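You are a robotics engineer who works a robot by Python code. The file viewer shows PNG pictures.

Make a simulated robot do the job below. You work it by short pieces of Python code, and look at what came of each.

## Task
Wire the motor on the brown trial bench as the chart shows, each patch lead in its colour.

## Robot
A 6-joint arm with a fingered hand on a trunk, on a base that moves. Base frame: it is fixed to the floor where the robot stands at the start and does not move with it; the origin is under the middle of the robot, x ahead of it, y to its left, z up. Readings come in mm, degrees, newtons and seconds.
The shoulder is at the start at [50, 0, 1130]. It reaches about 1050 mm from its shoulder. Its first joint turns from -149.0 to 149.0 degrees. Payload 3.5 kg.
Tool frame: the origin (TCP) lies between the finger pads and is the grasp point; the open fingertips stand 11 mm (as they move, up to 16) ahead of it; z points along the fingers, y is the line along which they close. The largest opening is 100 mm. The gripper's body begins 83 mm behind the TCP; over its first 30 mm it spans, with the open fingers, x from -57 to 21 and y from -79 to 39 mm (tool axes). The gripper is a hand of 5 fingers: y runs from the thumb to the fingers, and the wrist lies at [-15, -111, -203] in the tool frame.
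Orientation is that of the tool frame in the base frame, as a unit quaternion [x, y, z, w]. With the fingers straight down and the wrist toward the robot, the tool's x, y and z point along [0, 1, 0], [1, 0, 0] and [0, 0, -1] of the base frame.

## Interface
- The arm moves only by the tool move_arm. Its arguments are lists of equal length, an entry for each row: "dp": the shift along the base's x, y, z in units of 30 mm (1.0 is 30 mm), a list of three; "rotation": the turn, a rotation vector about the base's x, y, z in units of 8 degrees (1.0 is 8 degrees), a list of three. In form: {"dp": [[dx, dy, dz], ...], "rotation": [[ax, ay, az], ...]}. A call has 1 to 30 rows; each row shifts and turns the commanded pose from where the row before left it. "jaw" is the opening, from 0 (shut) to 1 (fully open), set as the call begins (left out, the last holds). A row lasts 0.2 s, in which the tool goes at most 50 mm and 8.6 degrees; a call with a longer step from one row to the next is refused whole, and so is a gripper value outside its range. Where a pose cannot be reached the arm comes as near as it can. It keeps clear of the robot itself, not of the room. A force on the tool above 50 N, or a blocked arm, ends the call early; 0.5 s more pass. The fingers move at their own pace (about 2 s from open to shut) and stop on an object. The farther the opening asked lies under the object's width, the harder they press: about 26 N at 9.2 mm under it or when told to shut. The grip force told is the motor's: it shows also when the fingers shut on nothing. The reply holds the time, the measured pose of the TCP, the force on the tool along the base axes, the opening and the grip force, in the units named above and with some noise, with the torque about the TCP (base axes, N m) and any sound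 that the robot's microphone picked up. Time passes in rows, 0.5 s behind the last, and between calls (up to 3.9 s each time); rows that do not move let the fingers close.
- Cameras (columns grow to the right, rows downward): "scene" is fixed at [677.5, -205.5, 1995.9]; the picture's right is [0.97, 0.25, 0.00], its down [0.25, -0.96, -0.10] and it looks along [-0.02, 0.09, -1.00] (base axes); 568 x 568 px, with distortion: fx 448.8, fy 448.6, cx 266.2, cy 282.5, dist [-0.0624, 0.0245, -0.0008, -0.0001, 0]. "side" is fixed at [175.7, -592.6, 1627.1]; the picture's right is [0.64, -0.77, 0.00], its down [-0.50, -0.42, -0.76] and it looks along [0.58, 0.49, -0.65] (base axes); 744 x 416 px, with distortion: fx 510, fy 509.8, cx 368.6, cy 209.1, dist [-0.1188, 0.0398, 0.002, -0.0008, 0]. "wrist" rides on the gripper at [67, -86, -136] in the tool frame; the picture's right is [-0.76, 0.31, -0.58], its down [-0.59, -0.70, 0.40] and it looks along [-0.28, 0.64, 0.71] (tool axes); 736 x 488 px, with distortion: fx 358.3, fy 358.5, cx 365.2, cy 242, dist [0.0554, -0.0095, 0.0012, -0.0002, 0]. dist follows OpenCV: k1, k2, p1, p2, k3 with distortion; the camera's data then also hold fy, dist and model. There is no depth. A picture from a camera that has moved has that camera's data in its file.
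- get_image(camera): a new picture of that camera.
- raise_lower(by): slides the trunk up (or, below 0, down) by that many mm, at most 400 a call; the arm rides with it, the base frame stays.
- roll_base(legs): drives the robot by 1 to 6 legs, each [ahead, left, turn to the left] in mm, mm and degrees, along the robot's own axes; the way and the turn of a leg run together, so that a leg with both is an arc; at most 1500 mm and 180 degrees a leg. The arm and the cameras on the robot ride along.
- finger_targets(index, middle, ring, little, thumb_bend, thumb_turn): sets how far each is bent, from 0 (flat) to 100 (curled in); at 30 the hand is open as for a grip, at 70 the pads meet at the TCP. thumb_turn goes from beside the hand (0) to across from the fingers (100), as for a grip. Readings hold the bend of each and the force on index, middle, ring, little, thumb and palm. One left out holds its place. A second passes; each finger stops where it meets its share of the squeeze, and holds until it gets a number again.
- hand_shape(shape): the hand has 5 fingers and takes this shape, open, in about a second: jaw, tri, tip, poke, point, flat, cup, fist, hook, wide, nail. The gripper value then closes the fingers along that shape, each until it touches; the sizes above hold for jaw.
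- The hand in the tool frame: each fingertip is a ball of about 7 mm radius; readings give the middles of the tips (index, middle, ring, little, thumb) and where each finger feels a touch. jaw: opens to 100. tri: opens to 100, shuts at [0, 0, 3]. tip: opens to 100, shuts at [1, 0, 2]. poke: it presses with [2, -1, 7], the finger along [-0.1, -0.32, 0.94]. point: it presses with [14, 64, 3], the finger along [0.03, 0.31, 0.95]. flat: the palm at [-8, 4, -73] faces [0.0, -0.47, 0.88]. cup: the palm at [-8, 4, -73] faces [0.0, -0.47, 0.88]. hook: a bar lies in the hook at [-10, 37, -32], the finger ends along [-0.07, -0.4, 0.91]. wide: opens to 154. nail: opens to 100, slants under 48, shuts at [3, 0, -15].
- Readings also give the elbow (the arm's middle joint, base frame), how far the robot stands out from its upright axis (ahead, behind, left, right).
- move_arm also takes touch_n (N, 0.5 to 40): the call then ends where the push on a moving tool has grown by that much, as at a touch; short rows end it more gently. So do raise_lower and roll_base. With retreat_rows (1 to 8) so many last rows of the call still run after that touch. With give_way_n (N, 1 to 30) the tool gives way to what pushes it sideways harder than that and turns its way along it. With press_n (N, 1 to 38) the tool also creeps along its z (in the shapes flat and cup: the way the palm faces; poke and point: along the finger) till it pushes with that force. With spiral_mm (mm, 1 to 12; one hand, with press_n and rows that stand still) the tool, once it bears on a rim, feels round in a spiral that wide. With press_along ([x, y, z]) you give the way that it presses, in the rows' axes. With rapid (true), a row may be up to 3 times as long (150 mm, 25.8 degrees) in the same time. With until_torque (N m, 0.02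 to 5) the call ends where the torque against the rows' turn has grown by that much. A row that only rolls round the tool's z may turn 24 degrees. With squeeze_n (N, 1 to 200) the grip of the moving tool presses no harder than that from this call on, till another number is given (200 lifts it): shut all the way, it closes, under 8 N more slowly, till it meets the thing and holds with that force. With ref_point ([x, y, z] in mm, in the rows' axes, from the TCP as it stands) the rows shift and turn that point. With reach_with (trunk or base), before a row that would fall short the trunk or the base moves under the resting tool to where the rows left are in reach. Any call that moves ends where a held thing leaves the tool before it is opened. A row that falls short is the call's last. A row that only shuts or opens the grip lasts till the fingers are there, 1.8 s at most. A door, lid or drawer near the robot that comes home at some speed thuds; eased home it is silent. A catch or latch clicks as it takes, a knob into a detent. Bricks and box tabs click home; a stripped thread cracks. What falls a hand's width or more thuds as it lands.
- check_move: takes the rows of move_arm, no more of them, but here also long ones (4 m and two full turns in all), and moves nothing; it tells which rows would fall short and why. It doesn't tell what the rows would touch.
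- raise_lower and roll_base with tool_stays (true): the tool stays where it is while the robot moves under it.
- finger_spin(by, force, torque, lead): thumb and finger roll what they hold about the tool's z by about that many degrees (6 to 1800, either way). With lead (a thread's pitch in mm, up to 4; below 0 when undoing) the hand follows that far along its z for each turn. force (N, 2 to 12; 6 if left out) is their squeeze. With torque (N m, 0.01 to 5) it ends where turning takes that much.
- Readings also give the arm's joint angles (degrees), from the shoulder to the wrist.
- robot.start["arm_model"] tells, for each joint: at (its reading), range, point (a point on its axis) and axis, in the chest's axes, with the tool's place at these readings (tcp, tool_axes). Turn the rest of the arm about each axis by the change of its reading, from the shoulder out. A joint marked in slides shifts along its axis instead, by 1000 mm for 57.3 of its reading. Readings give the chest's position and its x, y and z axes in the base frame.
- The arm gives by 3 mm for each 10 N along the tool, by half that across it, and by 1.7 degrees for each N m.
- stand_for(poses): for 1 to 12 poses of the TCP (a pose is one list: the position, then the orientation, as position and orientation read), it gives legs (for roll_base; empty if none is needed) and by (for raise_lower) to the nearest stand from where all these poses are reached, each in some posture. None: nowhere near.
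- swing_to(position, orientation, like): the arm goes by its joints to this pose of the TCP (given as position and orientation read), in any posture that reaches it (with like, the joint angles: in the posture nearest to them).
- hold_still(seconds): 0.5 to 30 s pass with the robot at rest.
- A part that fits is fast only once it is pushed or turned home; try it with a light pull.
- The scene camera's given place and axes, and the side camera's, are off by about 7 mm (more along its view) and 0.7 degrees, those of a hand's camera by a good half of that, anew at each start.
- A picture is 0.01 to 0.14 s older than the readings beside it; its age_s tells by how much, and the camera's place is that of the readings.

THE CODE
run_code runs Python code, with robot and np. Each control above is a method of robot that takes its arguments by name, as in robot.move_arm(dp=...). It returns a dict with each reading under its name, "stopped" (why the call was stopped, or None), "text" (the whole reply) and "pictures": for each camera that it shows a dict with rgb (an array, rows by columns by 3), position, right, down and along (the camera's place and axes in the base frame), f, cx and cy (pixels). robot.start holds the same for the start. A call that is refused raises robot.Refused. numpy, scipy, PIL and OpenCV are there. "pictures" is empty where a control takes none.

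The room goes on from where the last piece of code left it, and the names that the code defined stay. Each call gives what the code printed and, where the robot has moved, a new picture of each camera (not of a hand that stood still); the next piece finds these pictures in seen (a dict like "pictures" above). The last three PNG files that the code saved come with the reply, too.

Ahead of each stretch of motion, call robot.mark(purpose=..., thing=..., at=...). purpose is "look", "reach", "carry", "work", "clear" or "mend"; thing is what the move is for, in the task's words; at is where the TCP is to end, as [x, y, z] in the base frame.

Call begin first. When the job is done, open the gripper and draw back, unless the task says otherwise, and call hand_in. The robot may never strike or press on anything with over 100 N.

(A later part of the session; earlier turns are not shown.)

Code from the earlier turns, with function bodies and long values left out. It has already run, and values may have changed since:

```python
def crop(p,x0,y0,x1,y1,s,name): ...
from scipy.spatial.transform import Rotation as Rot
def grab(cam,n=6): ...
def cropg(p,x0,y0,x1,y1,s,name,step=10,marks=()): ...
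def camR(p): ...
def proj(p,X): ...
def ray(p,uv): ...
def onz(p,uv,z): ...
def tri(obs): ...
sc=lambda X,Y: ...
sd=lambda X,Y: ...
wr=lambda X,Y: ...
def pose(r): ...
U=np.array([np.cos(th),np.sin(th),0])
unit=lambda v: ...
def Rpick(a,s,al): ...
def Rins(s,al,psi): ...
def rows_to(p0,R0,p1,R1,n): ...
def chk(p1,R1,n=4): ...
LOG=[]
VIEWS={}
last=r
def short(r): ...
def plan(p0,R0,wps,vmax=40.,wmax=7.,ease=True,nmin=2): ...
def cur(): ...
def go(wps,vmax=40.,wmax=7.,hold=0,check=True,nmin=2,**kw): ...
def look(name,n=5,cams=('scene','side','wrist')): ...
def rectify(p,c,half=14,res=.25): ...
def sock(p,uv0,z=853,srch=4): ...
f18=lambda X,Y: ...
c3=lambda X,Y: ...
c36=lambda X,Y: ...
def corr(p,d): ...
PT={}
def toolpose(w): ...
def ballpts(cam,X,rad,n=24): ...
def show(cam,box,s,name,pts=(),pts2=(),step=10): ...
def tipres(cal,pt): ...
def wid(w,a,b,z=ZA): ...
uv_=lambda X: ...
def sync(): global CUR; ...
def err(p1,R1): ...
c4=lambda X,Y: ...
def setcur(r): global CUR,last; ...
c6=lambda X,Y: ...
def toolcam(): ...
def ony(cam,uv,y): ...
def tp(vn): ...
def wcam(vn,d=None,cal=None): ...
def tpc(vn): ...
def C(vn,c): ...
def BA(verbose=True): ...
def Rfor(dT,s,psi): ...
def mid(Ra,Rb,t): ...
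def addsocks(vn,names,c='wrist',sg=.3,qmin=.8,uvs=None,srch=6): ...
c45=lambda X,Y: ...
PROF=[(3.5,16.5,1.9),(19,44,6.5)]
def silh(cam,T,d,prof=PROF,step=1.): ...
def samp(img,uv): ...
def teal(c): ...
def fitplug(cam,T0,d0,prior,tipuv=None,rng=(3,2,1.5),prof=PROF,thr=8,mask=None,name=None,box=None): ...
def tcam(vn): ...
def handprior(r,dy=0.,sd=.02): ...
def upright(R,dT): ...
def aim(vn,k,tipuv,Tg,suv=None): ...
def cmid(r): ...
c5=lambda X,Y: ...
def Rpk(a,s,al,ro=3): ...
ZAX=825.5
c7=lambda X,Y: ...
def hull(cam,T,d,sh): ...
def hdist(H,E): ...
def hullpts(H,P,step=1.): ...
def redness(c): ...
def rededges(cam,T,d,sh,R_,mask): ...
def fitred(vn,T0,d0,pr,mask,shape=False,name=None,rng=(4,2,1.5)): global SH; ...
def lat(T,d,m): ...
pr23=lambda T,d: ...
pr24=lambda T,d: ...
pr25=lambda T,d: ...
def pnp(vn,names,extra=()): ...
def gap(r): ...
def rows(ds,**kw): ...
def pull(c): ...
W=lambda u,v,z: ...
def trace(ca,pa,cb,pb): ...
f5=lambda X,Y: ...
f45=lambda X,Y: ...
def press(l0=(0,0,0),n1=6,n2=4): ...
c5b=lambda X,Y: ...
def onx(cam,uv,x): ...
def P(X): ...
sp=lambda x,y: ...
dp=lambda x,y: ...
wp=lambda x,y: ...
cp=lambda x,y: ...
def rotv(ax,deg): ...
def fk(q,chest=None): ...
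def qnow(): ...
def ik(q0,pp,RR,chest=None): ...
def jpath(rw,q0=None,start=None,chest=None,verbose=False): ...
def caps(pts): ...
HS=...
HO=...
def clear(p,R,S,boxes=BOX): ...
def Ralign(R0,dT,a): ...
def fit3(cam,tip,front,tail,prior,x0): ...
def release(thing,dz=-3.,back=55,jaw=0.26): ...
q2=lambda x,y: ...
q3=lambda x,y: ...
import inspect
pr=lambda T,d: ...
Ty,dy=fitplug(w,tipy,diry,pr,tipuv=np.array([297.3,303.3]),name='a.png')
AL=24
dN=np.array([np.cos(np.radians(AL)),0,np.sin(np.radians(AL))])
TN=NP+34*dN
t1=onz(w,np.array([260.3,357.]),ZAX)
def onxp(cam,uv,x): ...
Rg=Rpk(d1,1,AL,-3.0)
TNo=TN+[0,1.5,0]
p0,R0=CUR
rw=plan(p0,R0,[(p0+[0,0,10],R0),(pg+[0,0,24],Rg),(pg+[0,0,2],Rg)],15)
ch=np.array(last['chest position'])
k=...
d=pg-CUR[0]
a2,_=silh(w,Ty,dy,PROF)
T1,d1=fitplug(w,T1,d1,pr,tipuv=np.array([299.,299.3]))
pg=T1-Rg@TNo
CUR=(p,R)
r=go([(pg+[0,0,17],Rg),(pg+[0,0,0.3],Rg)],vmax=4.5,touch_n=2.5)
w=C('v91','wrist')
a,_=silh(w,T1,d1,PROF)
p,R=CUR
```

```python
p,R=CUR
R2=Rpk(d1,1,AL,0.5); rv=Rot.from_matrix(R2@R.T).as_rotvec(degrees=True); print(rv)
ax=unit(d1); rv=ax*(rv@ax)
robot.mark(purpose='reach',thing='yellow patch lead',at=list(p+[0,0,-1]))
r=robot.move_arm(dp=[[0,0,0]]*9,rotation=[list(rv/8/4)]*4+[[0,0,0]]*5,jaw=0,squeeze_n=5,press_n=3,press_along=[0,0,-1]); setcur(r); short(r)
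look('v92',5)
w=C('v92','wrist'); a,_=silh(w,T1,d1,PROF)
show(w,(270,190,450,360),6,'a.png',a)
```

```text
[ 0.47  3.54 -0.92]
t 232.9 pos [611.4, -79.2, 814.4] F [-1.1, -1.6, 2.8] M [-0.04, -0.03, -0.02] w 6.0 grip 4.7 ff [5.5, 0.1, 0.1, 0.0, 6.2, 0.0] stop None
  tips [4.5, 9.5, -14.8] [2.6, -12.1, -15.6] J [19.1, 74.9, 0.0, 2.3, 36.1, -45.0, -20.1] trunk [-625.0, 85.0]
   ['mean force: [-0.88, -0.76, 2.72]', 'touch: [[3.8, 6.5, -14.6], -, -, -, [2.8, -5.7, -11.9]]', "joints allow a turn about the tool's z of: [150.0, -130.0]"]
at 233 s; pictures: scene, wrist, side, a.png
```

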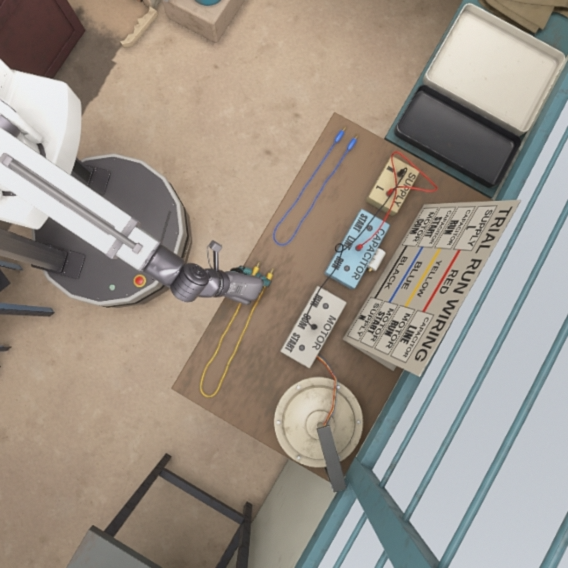

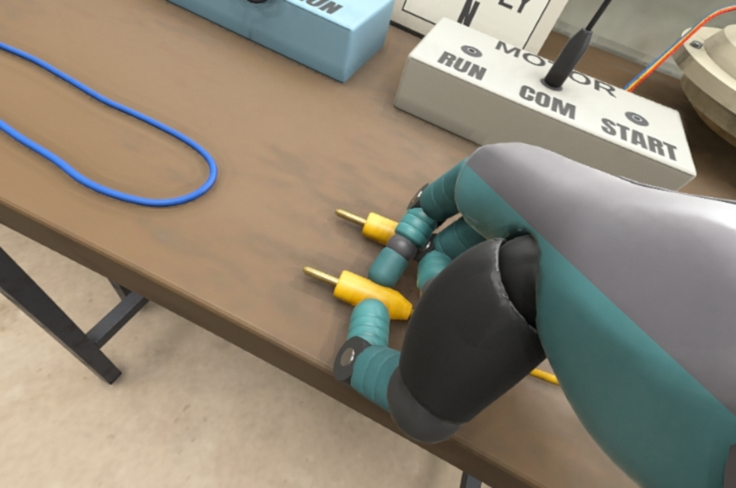

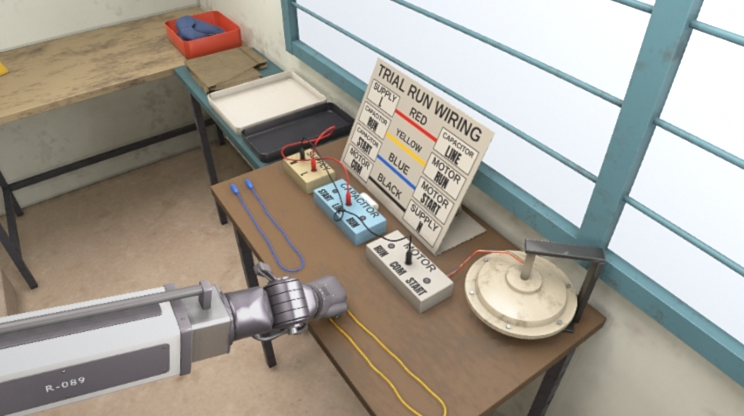

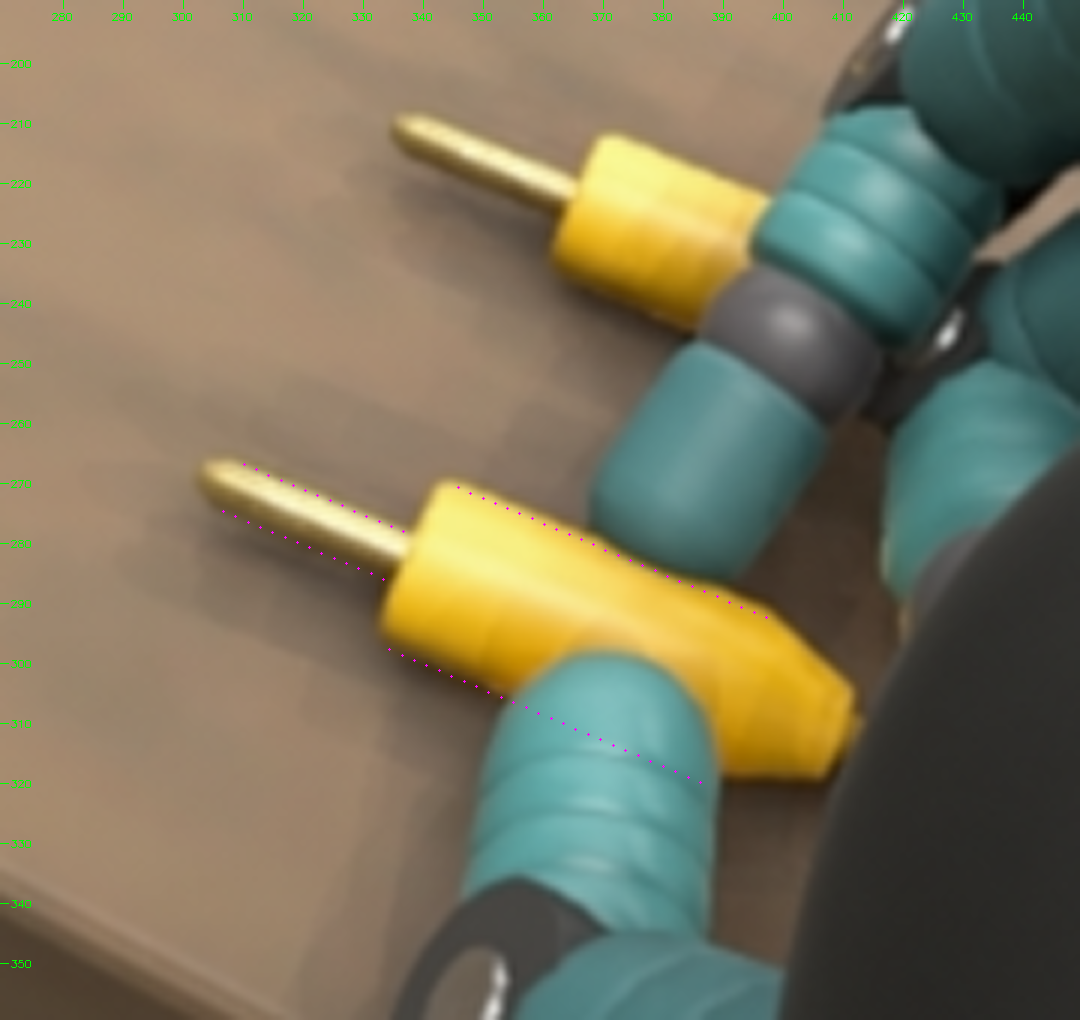

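```python
robot.mark(purpose='carry',thing='yellow patch lead',at=list(CUR[0]+[0,0,9]))
r=rows([[0,0,2],[0,0,3],[0,0,4]]+[[0,0,0]]*3,squeeze_n=16)
look('v93',5)
w=C('v93','wrist')
show(w,(270,190,450,360),6,'a.png',a)
```

```text
t 234.3 pos [610.6, -78.3, 822.5] F [-0.4, 0.8, -0.2] M [0.0, 0.03, -0.01] w 3.0 grip 15.5 ff [13.4, 0.0, 0.1, 0.0, 13.0, 0.1] stop None
  tips [7.2, 7.7, -16.6] [1.4, -11.4, -13.4] J [19.1, 75.8, 0.0, 2.2, 35.6, -45.7, -19.4] trunk [-625.0, 85.0]
   ['mean force: [-0.15, 0.08, -0.08]', 'touch: [[6.0, 5.0, -13.0], -, -, -, [4.8, -7.6, -9.8]]', "joints allow a turn about the tool's z of: [150.0, -130.0]"]
at 234 s; pictures: scene, wrist, side, a.png
```

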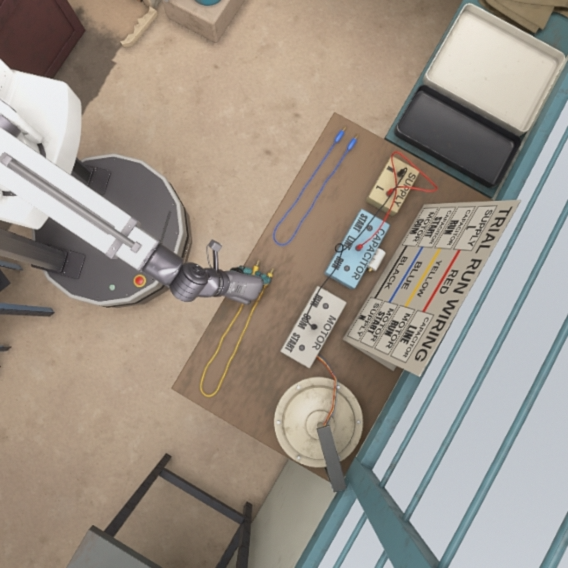

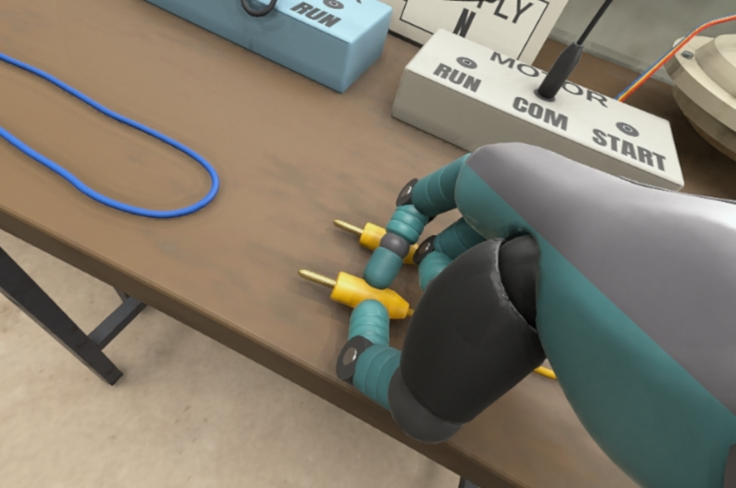

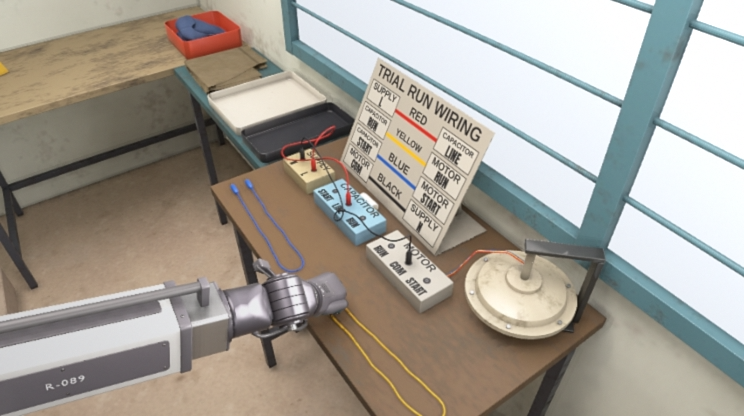

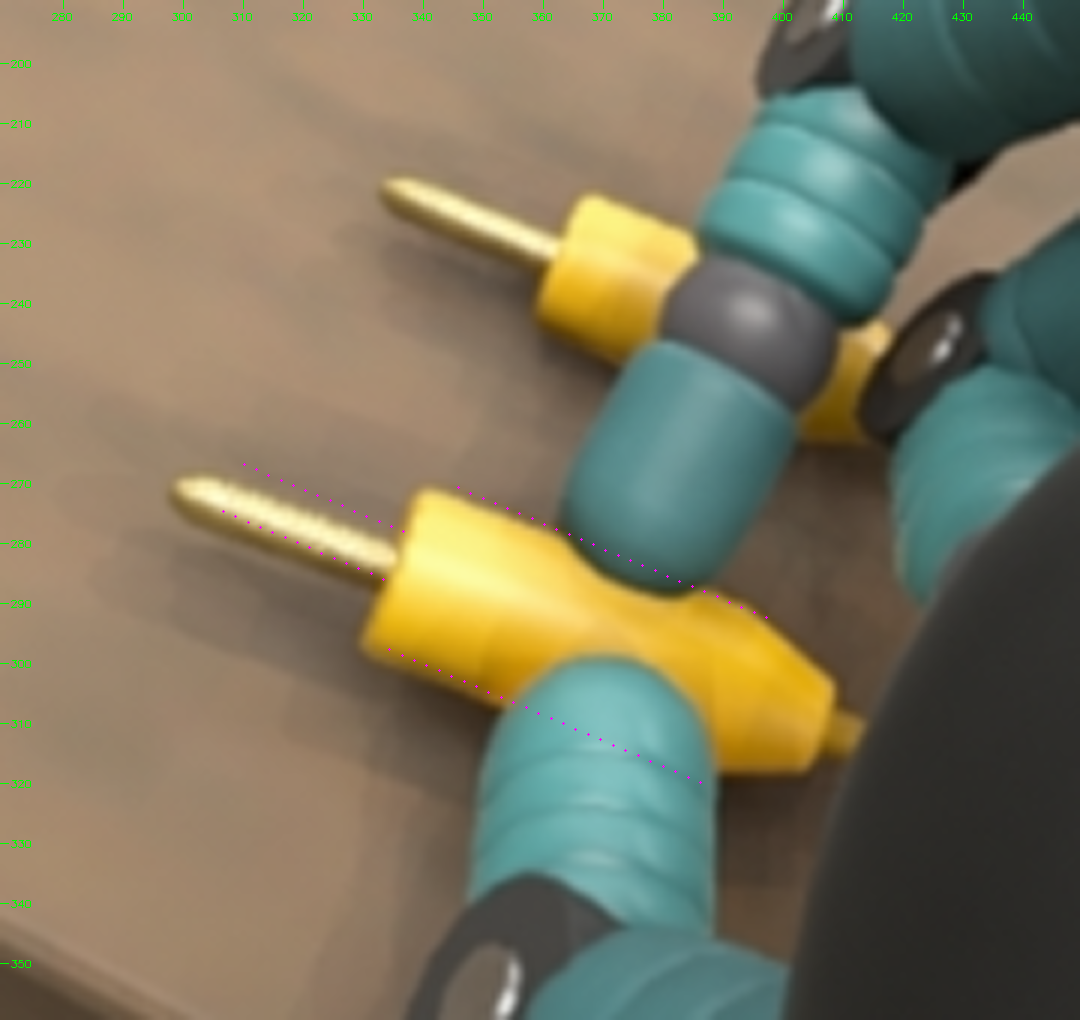

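```python
def inhand(vn,tipuv,T0,d0,name='a.png',sig=1.0):
    r=VIEWS[vn]['r']; ft=np.array(r['fingertips']); tt=[v for kk,v in r.items() if 'touch' in kk][0]
    c=(np.array(tt[0])+np.array(tt[4]))/2
    def pri(T,d):
        e=(c-T)-((c-T)@d)*d
        return np.r_[e[1]/.7,(e@unit(np.cross(d,[0,1,0])))/2.,d[1]/.06,(d[2]-d0[2])/.15]
    T,d=fitplug(tcam(vn),T0,d0,pri,tipuv=np.array(tipuv),name=name)
    n=unit(np.cross(d,[0,1,0]))
    for nm,X in (('index tip',ft[0]),('thumb tip',ft[4]),('index touch',tt[0]),('thumb touch',tt[4])):
        e=np.array(X)-T; print(nm,'s',round(-e@d,1),'y',round(e@np.cross(n,d),1),'out',round(e@n,1))
    print('alpha',np.degrees(np.arcsin(d[2])))
    return T,d
Th,dh=inhand('v92',(302.5,268.5),TN+[-2,0,1],dN,'b.png')
Th,dh=inhand('v93',(298,271),Th,dh)
```

```text
fit tip [33.75 -0.72  2.48] dir [ 0.93 -0.03  0.38] n 40 dr [-0.13  0.01]
index tip s 33.9 y 9.3 out -4.9
thumb tip s 35.4 y -12.3 out -4.9
index touch s 34.4 y 6.3 out -4.5
thumb touch s 34.0 y -5.9 out -1.6
alpha 22.259658791690068
fit tip [34.63 -1.9   4.15] dir [ 0.9  -0.01  0.44] n 40 dr [-0.24  0.01]
index tip s 33.9 y 9.2 out -6.5
thumb tip s 37.4 y -10.0 out -1.1
index touch s 33.3 y 6.5 out -2.8
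thumb touch s 32.8 y -6.1 out 0.6
alpha 26.16484095953103
at 234 s; pictures: b.png, a.png
```

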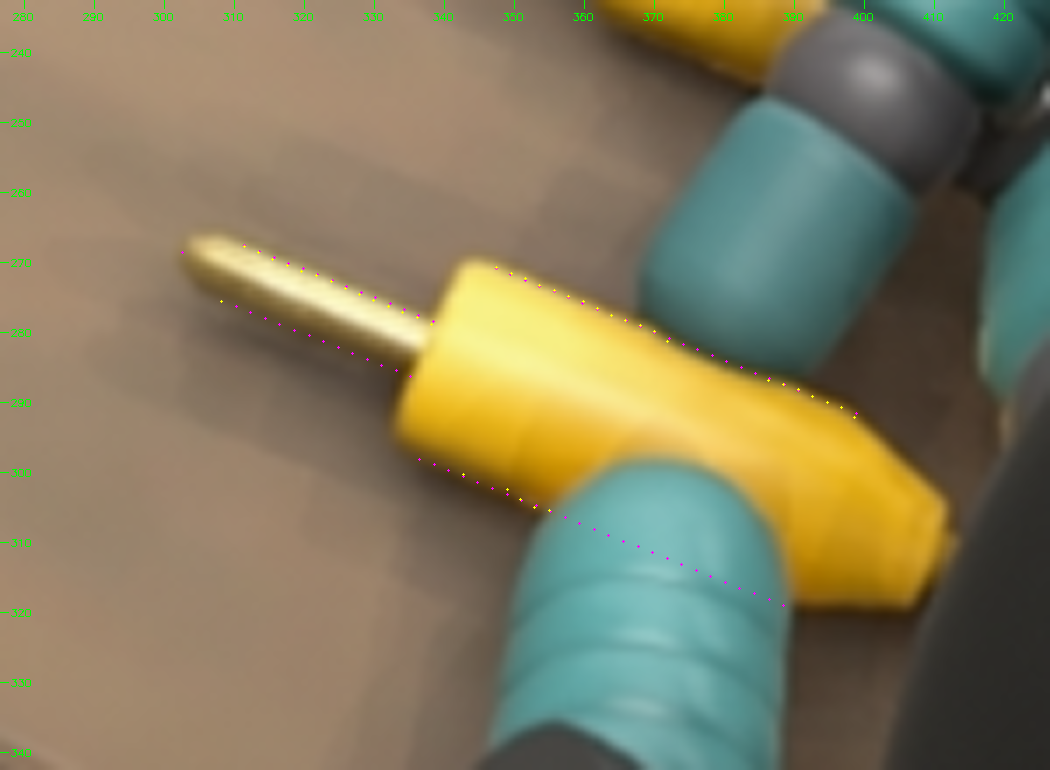

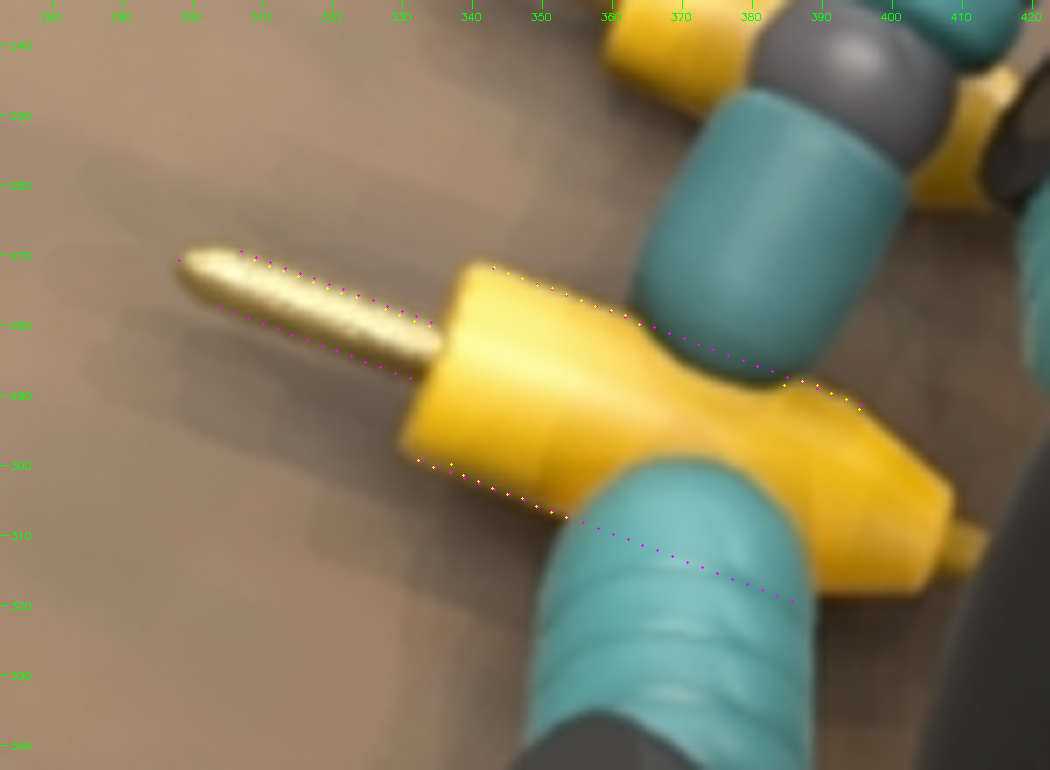

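```python
dh=unit([0.91,-0.01,0.42])
p0,R0=CUR
Ri=Rfor(dh,1,37); S_=PT['MR']; pi_=S_+[0,0,14]-Ri@Th; print(pi_,P(pi_))
def tipway(X,R): return (np.array(X)-R@Th,R)
R1=mid(R0,Ri,.5); R2=mid(R0,Ri,.9)
wps=[(p0+[0,0,25]+U*3,R0),tipway(W(680,105,880),R1),tipway(W(750,100,940),R2),tipway(W(808,99,935),Ri),(pi_,Ri)]
rw=plan(p0,R0,wps,22,5.5); Q=jpath(rw,verbose=True); print(robot.check_move(**rw)['text'])
pp,RR=p0,R0
for d_,r_ in zip(rw['dp'],rw['rotation']):
    pp=pp+np.array(d_)*30; RR=Rot.from_rotvec(np.array(r_)*8,degrees=True).as_matrix()@RR
    print('tip',P(pp+RR@Th),'cam',P(pp+RR@[67,-86,-136]),'PIP',P(pp+RR@[6,52,-40]),'IP',P(pp+RR@[2,-38,-22]))
```

```text
[ 811.97 -129.13  906.71] [817.1  91.1 906.7]
[[ 19.  76.   2.  36. -46. -19.]
 [ 19.  77.   2.  35. -47. -18.]
 [ 18.  79.   2.  32. -47. -17.]
 [ 17.  81.   2.  27. -46. -16.]
 [ 15.  82.   2.  22. -45. -16.]
 [ 14.  83.   2.  17. -44. -16.]
 [ 13.  83.   2.  12. -43. -15.]
 [ 12.  84.   3.   7. -42. -15.]
 [ 10.  84.   3.   2. -40. -15.]
 [  9.  84.   3.  -4. -39. -14.]
 [  8.  84.   4. -10. -38. -14.]
 [  7.  85.   4. -15. -37. -13.]
 [  5.  85.   4. -21. -37. -12.]
 [  4.  86.   4. -26. -37. -12.]
 [  3.  87.   4. -32. -36. -12.]
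 [  2.  87.   5. -37. -36. -11.]
 [  2.  87.   5. -43. -35. -11.]
 [  1.  86.   6. -49. -33. -10.]
 [  1.  85.   7. -53. -32.  -9.]
 [  1.  85.   8. -58. -31.  -8.]
 [  1.  84.   9. -61. -30.  -6.]
 [  1.  83.   9. -64. -29.  -4.]
 [  1.  80.   9. -68. -28.   1.]
 [  1.  79.   9. -70. -28.   4.]]
rows 23 min|J6| 27.7 max step [1.4 2.5 1.4 6.2 1.4 4.6] slide 1.8 9.3 end [  1.  79.   9. -70. -28.   4.]
every row is in reach
fingertips at the last pose, as now bent (base frame): [[813.0, -110.0, 907.0], [783.0, -97.0, 934.0], [780.0, -100.0, 949.0], [780.0, -96.0, 961.0], [797.0, -121.0, 910.0]]
tip [605.8 119.4 845.8] cam [526.3  83.8 987.8] PIP [664.   80.6 873.7] IP [573.8  75.7 856.7]
tip [608.7 119.6 860.7] cam [ 527.8   87.5 1002.8] PIP [666.9  82.1 890.5] IP [577.   75.9 872.5]
tip [613.2 119.3 866.1] cam [ 528.    97.2 1007.6] PIP [671.1  86.  900.9] IP [582.1  75.9 880.5]
tip [619.7 118.  869.4] cam [ 530.2  105.8 1009.4] PIP [677.1  89.4 908.8] IP [589.2  75.2 886.4]
tip [627.8 116.  871.2] cam [ 533.8  113.3 1008.8] PIP [684.5  92.4 914.8] IP [597.8  74.1 890.9]
tip [637.2 113.7 872.2] cam [ 538.4  120.1 1006.3] PIP [692.9  95.3 919.5] IP [607.4  72.7 894.4]
tip [647.3 111.1 872.9] cam [ 543.8  126.2 1002.6] PIP [701.7  98.4 923.4] IP [617.8  71.4 897.5]
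tip [657.8 108.7 873.9] cam [549.4 132.  998.3] PIP [710.6 101.7 927.1] IP [628.3  70.4 900.8]
tip [668.1 106.6 875.7] cam [554.9 137.5 994. ] PIP [719.2 105.6 931. ] IP [638.7  70.  904.8]
tip [677.9 105.2 879. ] cam [559.9 143.  990.4] PIP [727.  110.2 935.9] IP [648.3  70.4 910.1]
tip [686.8 104.4 885.1] cam [564.1 148.3 988.9] PIP [733.8 115.6 942.9] IP [657.   71.7 918.1]
tip [695.4 103.7 895. ] cam [568.1 153.  990.5] PIP [740.  121.  953.1] IP [665.2  73.1 929.7]
tip [703.9 103.1 907. ] cam [572.2 156.8 993.7] PIP [746.1 126.4 964.9] IP [673.3  74.7 943.2]
tip [713.1 102.4 919.3] cam [577.1 159.8 996.7] PIP [752.6 131.6 976.4] IP [681.9  76.3 956.8]
tip [723.2 101.7 930.2] cam [583.3 161.7 997.9] PIP [760.  136.7 985.8] IP [691.4  78.1 968.7]
tip [735.  100.9 937.7] cam [591.4 162.8 995.3] PIP [768.9 141.5 991.3] IP [702.3  79.8 977. ]
tip [748.7 100.1 940.1] cam [601.7 162.7 987.4] PIP [779.7 146.  991.1] IP [715.2  81.5 979.9]
tip [771.8 100.2 938.8] cam [622.7 162.9 978.9] PIP [800.9 149.6 987.7] IP [737.7  83.4 978.9]
tip [799.4 100.  936.8] cam [648.4 162.2 970. ] PIP [826.5 152.5 983.5] IP [764.6  84.9 977. ]
tip [808.3  99.  933.3] cam [656.1 160.6 961.8] PIP [834.1 153.6 978.4] IP [773.1  85.  973.6]
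tip [809.   98.8 917.1] cam [656.9 160.5 945.6] PIP [834.8 153.4 962.2] IP [773.8  84.9 957.4]
tip [809.4  98.8 889.5] cam [657.2 160.4 918. ] PIP [835.1 153.4 934.5] IP [774.1  84.8 929.7]
tip [809.4  98.8 873.5] cam [657.3 160.4 902. ] PIP [835.2 153.4 918.5] IP [774.2  84.8 913.7]
at 234 s; pictures: scene, wrist, side
```

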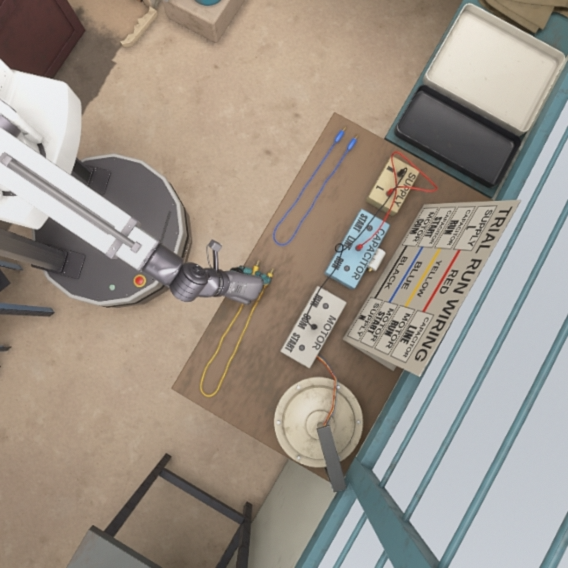

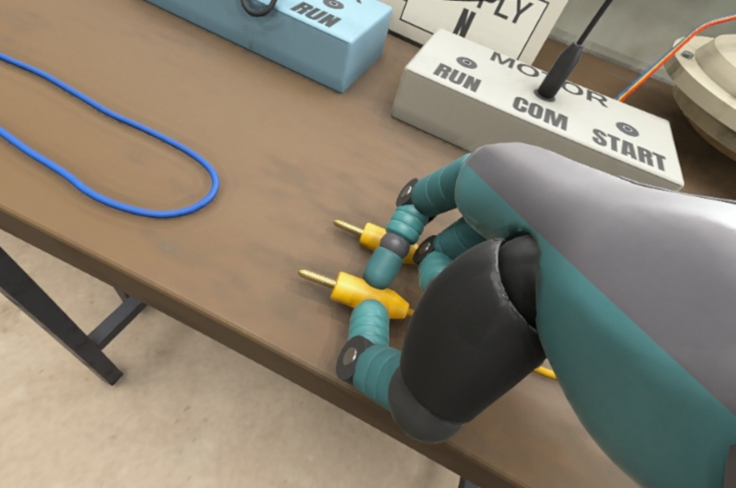

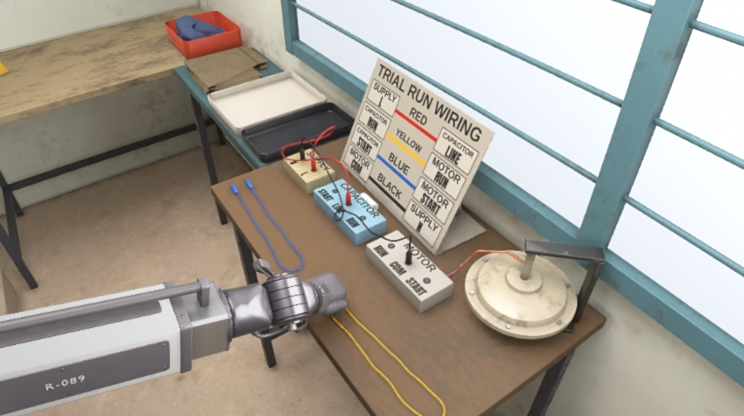

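```python
robot.mark(purpose='carry',thing='yellow patch lead',at=list(pi_))
r=go(wps,22,5.5)
look('v94',5)
w=C('v94','wrist'); a,_=silh(tcam('v94'),Th,dh,PROF)
show(w,(230,180,450,360),5,'a.png',a,[proj(w,PT['MR'])])
s_=C('v94','side'); c=proj(s_,PT['MR']); show(s_,(c[0]-60,c[1]-70,c[0]+60,c[1]+30),9,'b.png',[c],[proj(s_,CUR[0]+CUR[1]@Th)])
```

```text
t 237.2 pos [693.1, -112.9, 901.8] F [-0.9, 0.1, 0.0] M [0.0, 0.02, 0.0] w 0.0 grip 16.3 ff [0.0, 0.0, 0.0, 0.1, 0.0, 0.0] stop stopped in row 13: the held thing left the tool; the commanded pose is now the measured one
  tips [5.2, 4.1, -17.2] [2.7, -5.0, -18.2] J [7.5, 84.8, 0.0, 3.9, -13.0, -37.6, -13.9] trunk [-625.0, 85.0]
   ["joints allow a turn about the tool's z of: [170.0, -160.0]", 'stopped in row 13: the held thing left the tool; the commanded pose is now the measured one']
at 237 s; pictures: scene, wrist, side, a.png, b.png
```

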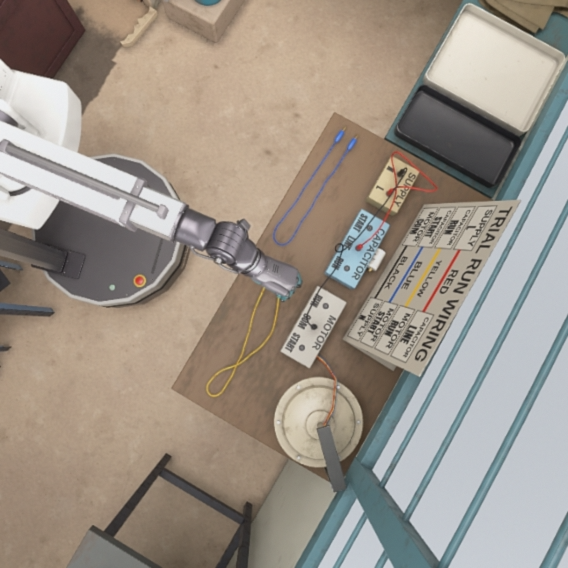

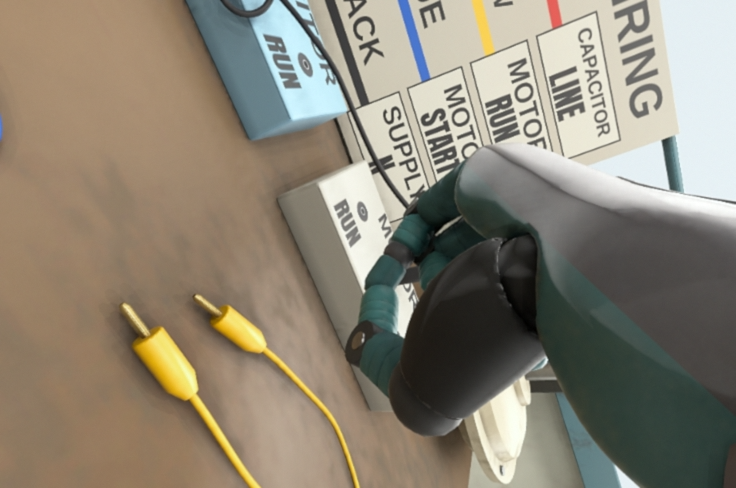

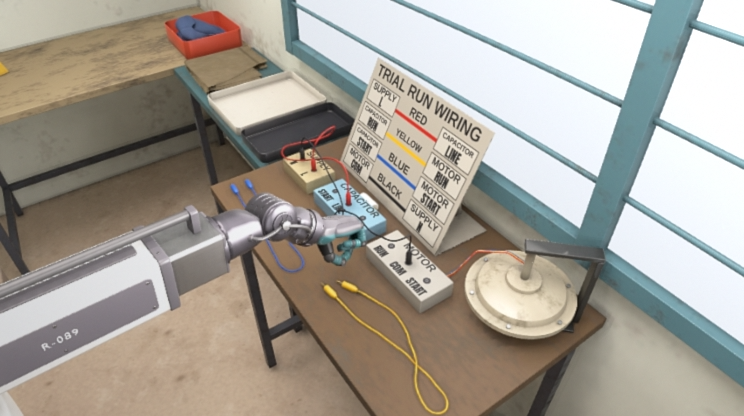

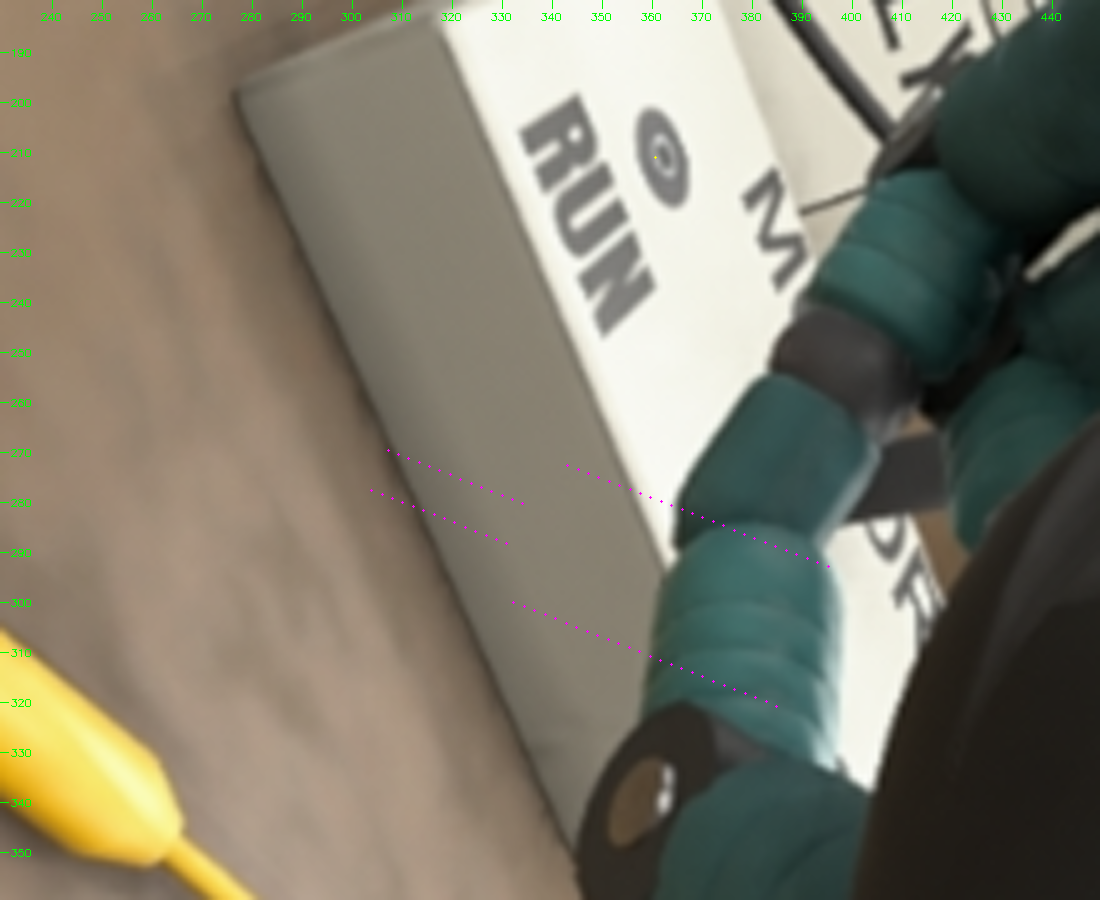

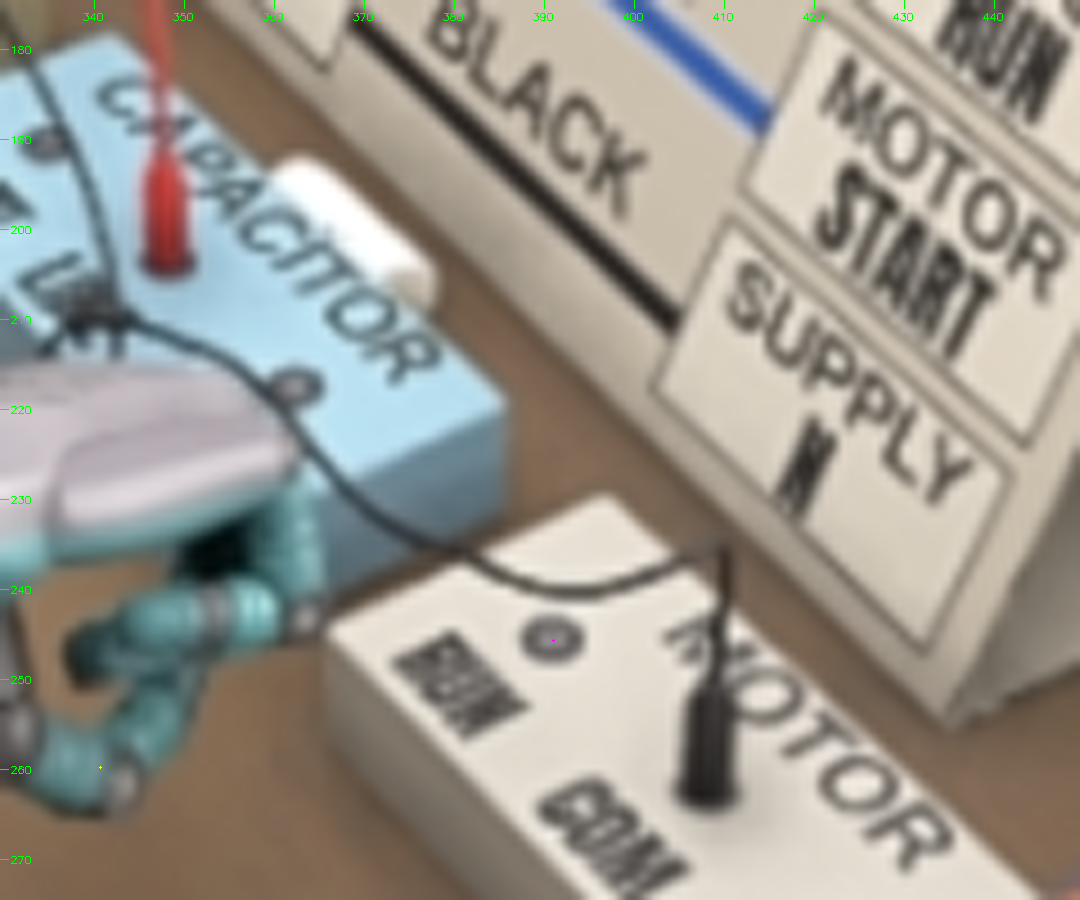

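```python
pnp('v94',['MR','CR'])
w=C('v94','wrist')
ta=onz(w,np.array([194.,295.5]),ZAX); tb=onz(w,np.array([264.,349.]),ZAX); print(P(ta),P(tb),np.linalg.norm(ta-tb))
T1,d1=fitplug(w,ta,unit(ta-tb),pr,tipuv=np.array([193.3,294.6]),name='a.png')
tc_=onz(w,np.array([123.5,304.]),ZAX); td=onz(w,np.array([193.,396.]),ZAX); print(P(tc_),P(td),np.linalg.norm(tc_-td))
Ty,dy=fitplug(w,tc_,unit(tc_-td),pr,tipuv=np.array([123.,303.3]),name='b.png')
print(P(T1),P(d1*100),P(Ty),P(dy*100))
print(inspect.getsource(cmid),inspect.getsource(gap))
for i in (5,10,28,29,40,41,56,57,60,61):
    r=LOG[i]; p,R=pose(r); ft=r['fingertips']
    print(i,r['clock'],'z',p[2],'y.z',round(np.degrees(np.arcsin(R[2,1])),1),'al',round(np.degrees(np.arcsin(R[2,0])),1),'w',r['gripper_width'],'Fz',r['ft_force'][2],r['finger forces'],ft[0],ft[4],(p+R@ft[0])[2].round(1),(p+R@ft[4])[2].round(1),r.get('touch'))
```

```text
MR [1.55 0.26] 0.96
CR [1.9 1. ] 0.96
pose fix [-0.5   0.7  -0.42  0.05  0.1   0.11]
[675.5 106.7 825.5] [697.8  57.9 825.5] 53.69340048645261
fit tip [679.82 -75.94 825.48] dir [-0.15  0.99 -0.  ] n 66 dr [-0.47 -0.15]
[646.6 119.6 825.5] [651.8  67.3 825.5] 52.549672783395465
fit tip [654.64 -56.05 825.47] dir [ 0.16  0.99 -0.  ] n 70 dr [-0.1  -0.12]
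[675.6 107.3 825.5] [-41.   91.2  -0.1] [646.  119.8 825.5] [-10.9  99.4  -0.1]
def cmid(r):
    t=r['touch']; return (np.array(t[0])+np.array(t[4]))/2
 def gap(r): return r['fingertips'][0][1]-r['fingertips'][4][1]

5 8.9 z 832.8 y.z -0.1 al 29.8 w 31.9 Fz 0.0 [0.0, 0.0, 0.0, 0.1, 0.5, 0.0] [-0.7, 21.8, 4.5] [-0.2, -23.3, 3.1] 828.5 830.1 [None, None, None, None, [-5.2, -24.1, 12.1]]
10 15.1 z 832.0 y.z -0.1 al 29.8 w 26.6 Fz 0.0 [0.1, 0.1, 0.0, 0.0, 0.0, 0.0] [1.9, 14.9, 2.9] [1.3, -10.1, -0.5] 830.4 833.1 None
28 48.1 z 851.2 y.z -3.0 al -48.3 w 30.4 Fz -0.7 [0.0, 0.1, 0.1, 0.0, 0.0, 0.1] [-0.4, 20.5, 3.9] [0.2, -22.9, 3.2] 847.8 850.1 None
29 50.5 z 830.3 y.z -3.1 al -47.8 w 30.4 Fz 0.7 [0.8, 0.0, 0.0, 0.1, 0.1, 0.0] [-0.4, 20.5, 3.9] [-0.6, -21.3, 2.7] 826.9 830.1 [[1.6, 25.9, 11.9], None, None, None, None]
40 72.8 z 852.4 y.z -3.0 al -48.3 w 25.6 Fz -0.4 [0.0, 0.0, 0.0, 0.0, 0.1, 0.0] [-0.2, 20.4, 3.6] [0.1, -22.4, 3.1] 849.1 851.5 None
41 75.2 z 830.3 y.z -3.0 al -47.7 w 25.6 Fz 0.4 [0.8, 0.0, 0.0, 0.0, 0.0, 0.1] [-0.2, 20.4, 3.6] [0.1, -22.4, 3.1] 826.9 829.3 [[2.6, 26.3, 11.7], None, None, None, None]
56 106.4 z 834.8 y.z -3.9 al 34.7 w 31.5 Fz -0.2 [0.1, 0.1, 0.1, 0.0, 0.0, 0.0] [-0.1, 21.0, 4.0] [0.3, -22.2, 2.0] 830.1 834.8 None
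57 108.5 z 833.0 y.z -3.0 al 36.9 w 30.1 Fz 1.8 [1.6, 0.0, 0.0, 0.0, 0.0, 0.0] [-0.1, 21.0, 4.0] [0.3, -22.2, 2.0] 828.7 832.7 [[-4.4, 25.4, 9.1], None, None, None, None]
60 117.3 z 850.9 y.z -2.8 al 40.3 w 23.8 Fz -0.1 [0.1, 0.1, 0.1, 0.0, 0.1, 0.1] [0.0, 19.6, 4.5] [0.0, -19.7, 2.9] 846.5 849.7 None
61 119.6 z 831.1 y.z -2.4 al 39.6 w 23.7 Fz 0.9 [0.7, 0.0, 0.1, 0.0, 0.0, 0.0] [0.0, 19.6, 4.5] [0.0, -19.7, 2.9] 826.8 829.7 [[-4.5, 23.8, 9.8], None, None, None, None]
at 237 s; pictures: a.png, b.png
```

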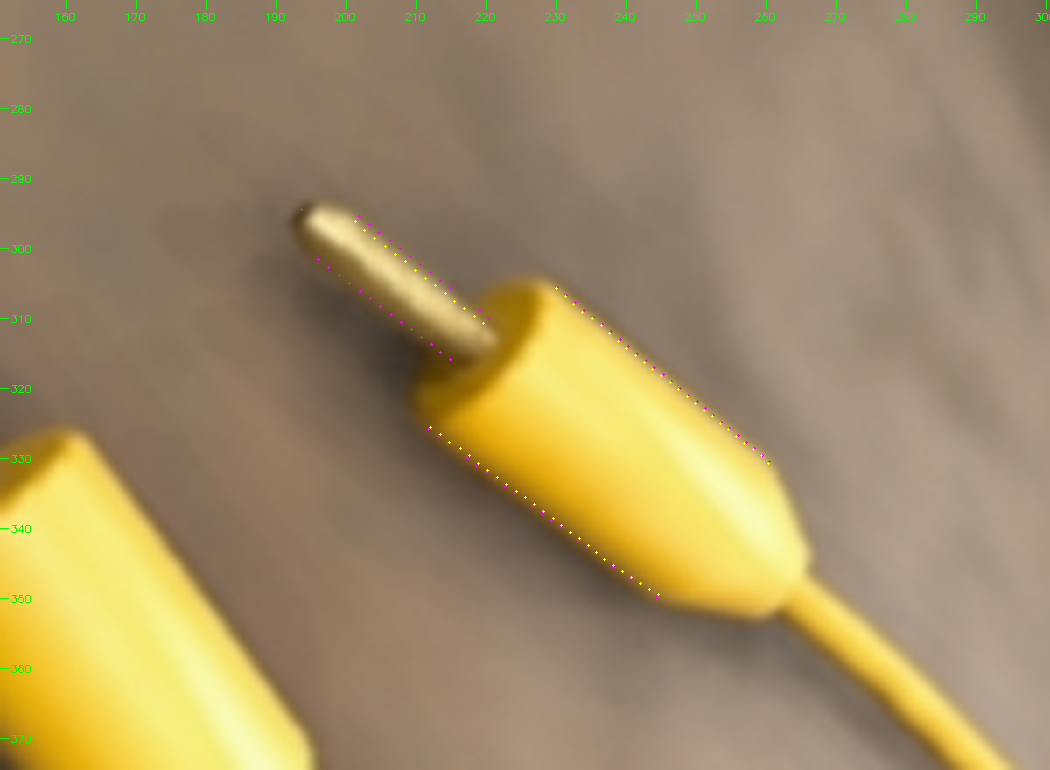

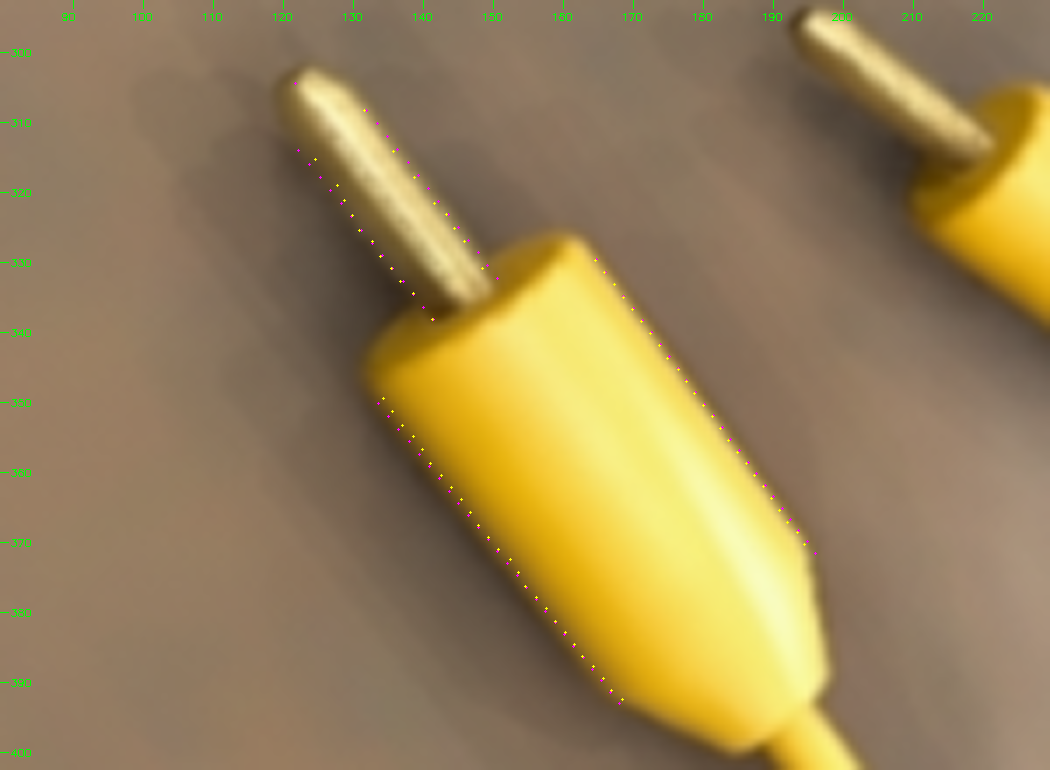

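```python
AL=40; dT=np.array([np.cos(np.radians(AL)),0,np.sin(np.radians(AL))]); FP=np.array([-1.2,2.,5.5]); TT=FP+34*dT
Rg=Rpk(d1,1,AL,2.0); pg=T1-Rg@TT; print(pg,P(pg),np.degrees(np.arcsin(Rg[2,1])))
def segclear(p,R,S,T,d):
    X=p+S[:,:3]@R.T; s=np.clip((T-X)@d,0,53); rad=np.interp(s,[0,17,18,44,53],[2,2,6.4,6.4,3.5])
    return (np.linalg.norm(X-(T-s[:,None]*d),axis=1)-rad-S[:,3])
print('vs y2',segclear(pg,Rg,HO,Ty,dy).min(),segclear(pg,Rg,HS,Ty,dy).min(),clear(pg,Rg,HO))
p0,R0=CUR
ph=pg+[0,0,24]
wps=[(pg+[0,0,55],mid(R0,Rg,.8)),(ph,Rg)]
rw=plan(p0,R0,wps,25,6); Q=jpath(rw); print(robot.check_move(**rw)['text'])
Ri=Rfor(dT,1,40); pi_=PT['MR']+[0,0,14]-Ri@TT
for psi in (25,30,40,50):
    Ri=Rfor(dT,1,psi); pi_=PT['MR']+[0,0,14]-Ri@TT
    rw2=plan(pg,Rg,[(pg+[0,0,25],Rg),(W(740,95,960),mid(Rg,Ri,.8)),(pi_+[0,0,50],Ri),(pi_,Ri)])
    print(psi,clear(pi_-[0,0,32],Ri,HO).round(),end=' '); jpath(rw2,Q[-1],(pg,Rg))
```

```text
[ 683.61 -112.4   830.53] [688.9  73.2 830.5] -1.9999999999999993
vs y2 4.461692976615382 22.79604702840654 [314.37 103.76  22.06 351.6  199.03  58.9   -0.51]
rows 12 min|J6| 37.6 max step [1.9 2.3 0.9 8.5 3.4 4.5] slide 3.9 10.4 end [ 25.  79.  10.  52. -72. -33.]
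every row is in reach
fingertips at the last pose, as now bent (base frame): [[688.0, -118.0, 870.0], [675.0, -151.0, 887.0], [673.0, -167.0, 882.0], [677.0, -178.0, 882.0], [680.0, -122.0, 869.0]]
25 [223.  41.   8. 244.  82.  39.  48.] rows 16 min|J6| 41.5 max step [2.4 2.7 1.6 9.3 2.3 3.7] slide 6.8 10.4 end [ -0.  83.  10. -50. -42.  -1.]
30 [225.  41.   8. 246.  84.  37.  48.] rows 16 min|J6| 36.9 max step [2.3 2.7 1.5 9.4 2.7 3.7] slide 6.5 10.4 end [  1.  83.  10. -46. -37.  -8.]
40 [229.  41.   8. 251.  91.  33.  48.] rows 16 min|J6| 28.9 max step [2.  2.6 1.3 8.6 3.7 2.8] slide 6.1 10.4 end [  3.  83.   9. -32. -29. -25.]
50 [235.  42.   8. 259. 100.  29.  48.] rows 17 min|J6| 24.1 max step [1.6 2.5 1.2 5.2 4.3 1.7] slide 5.8 10.4 end [  6.  83.   8. -10. -24. -52.]
at 237 s; pictures: scene, wrist, side
```

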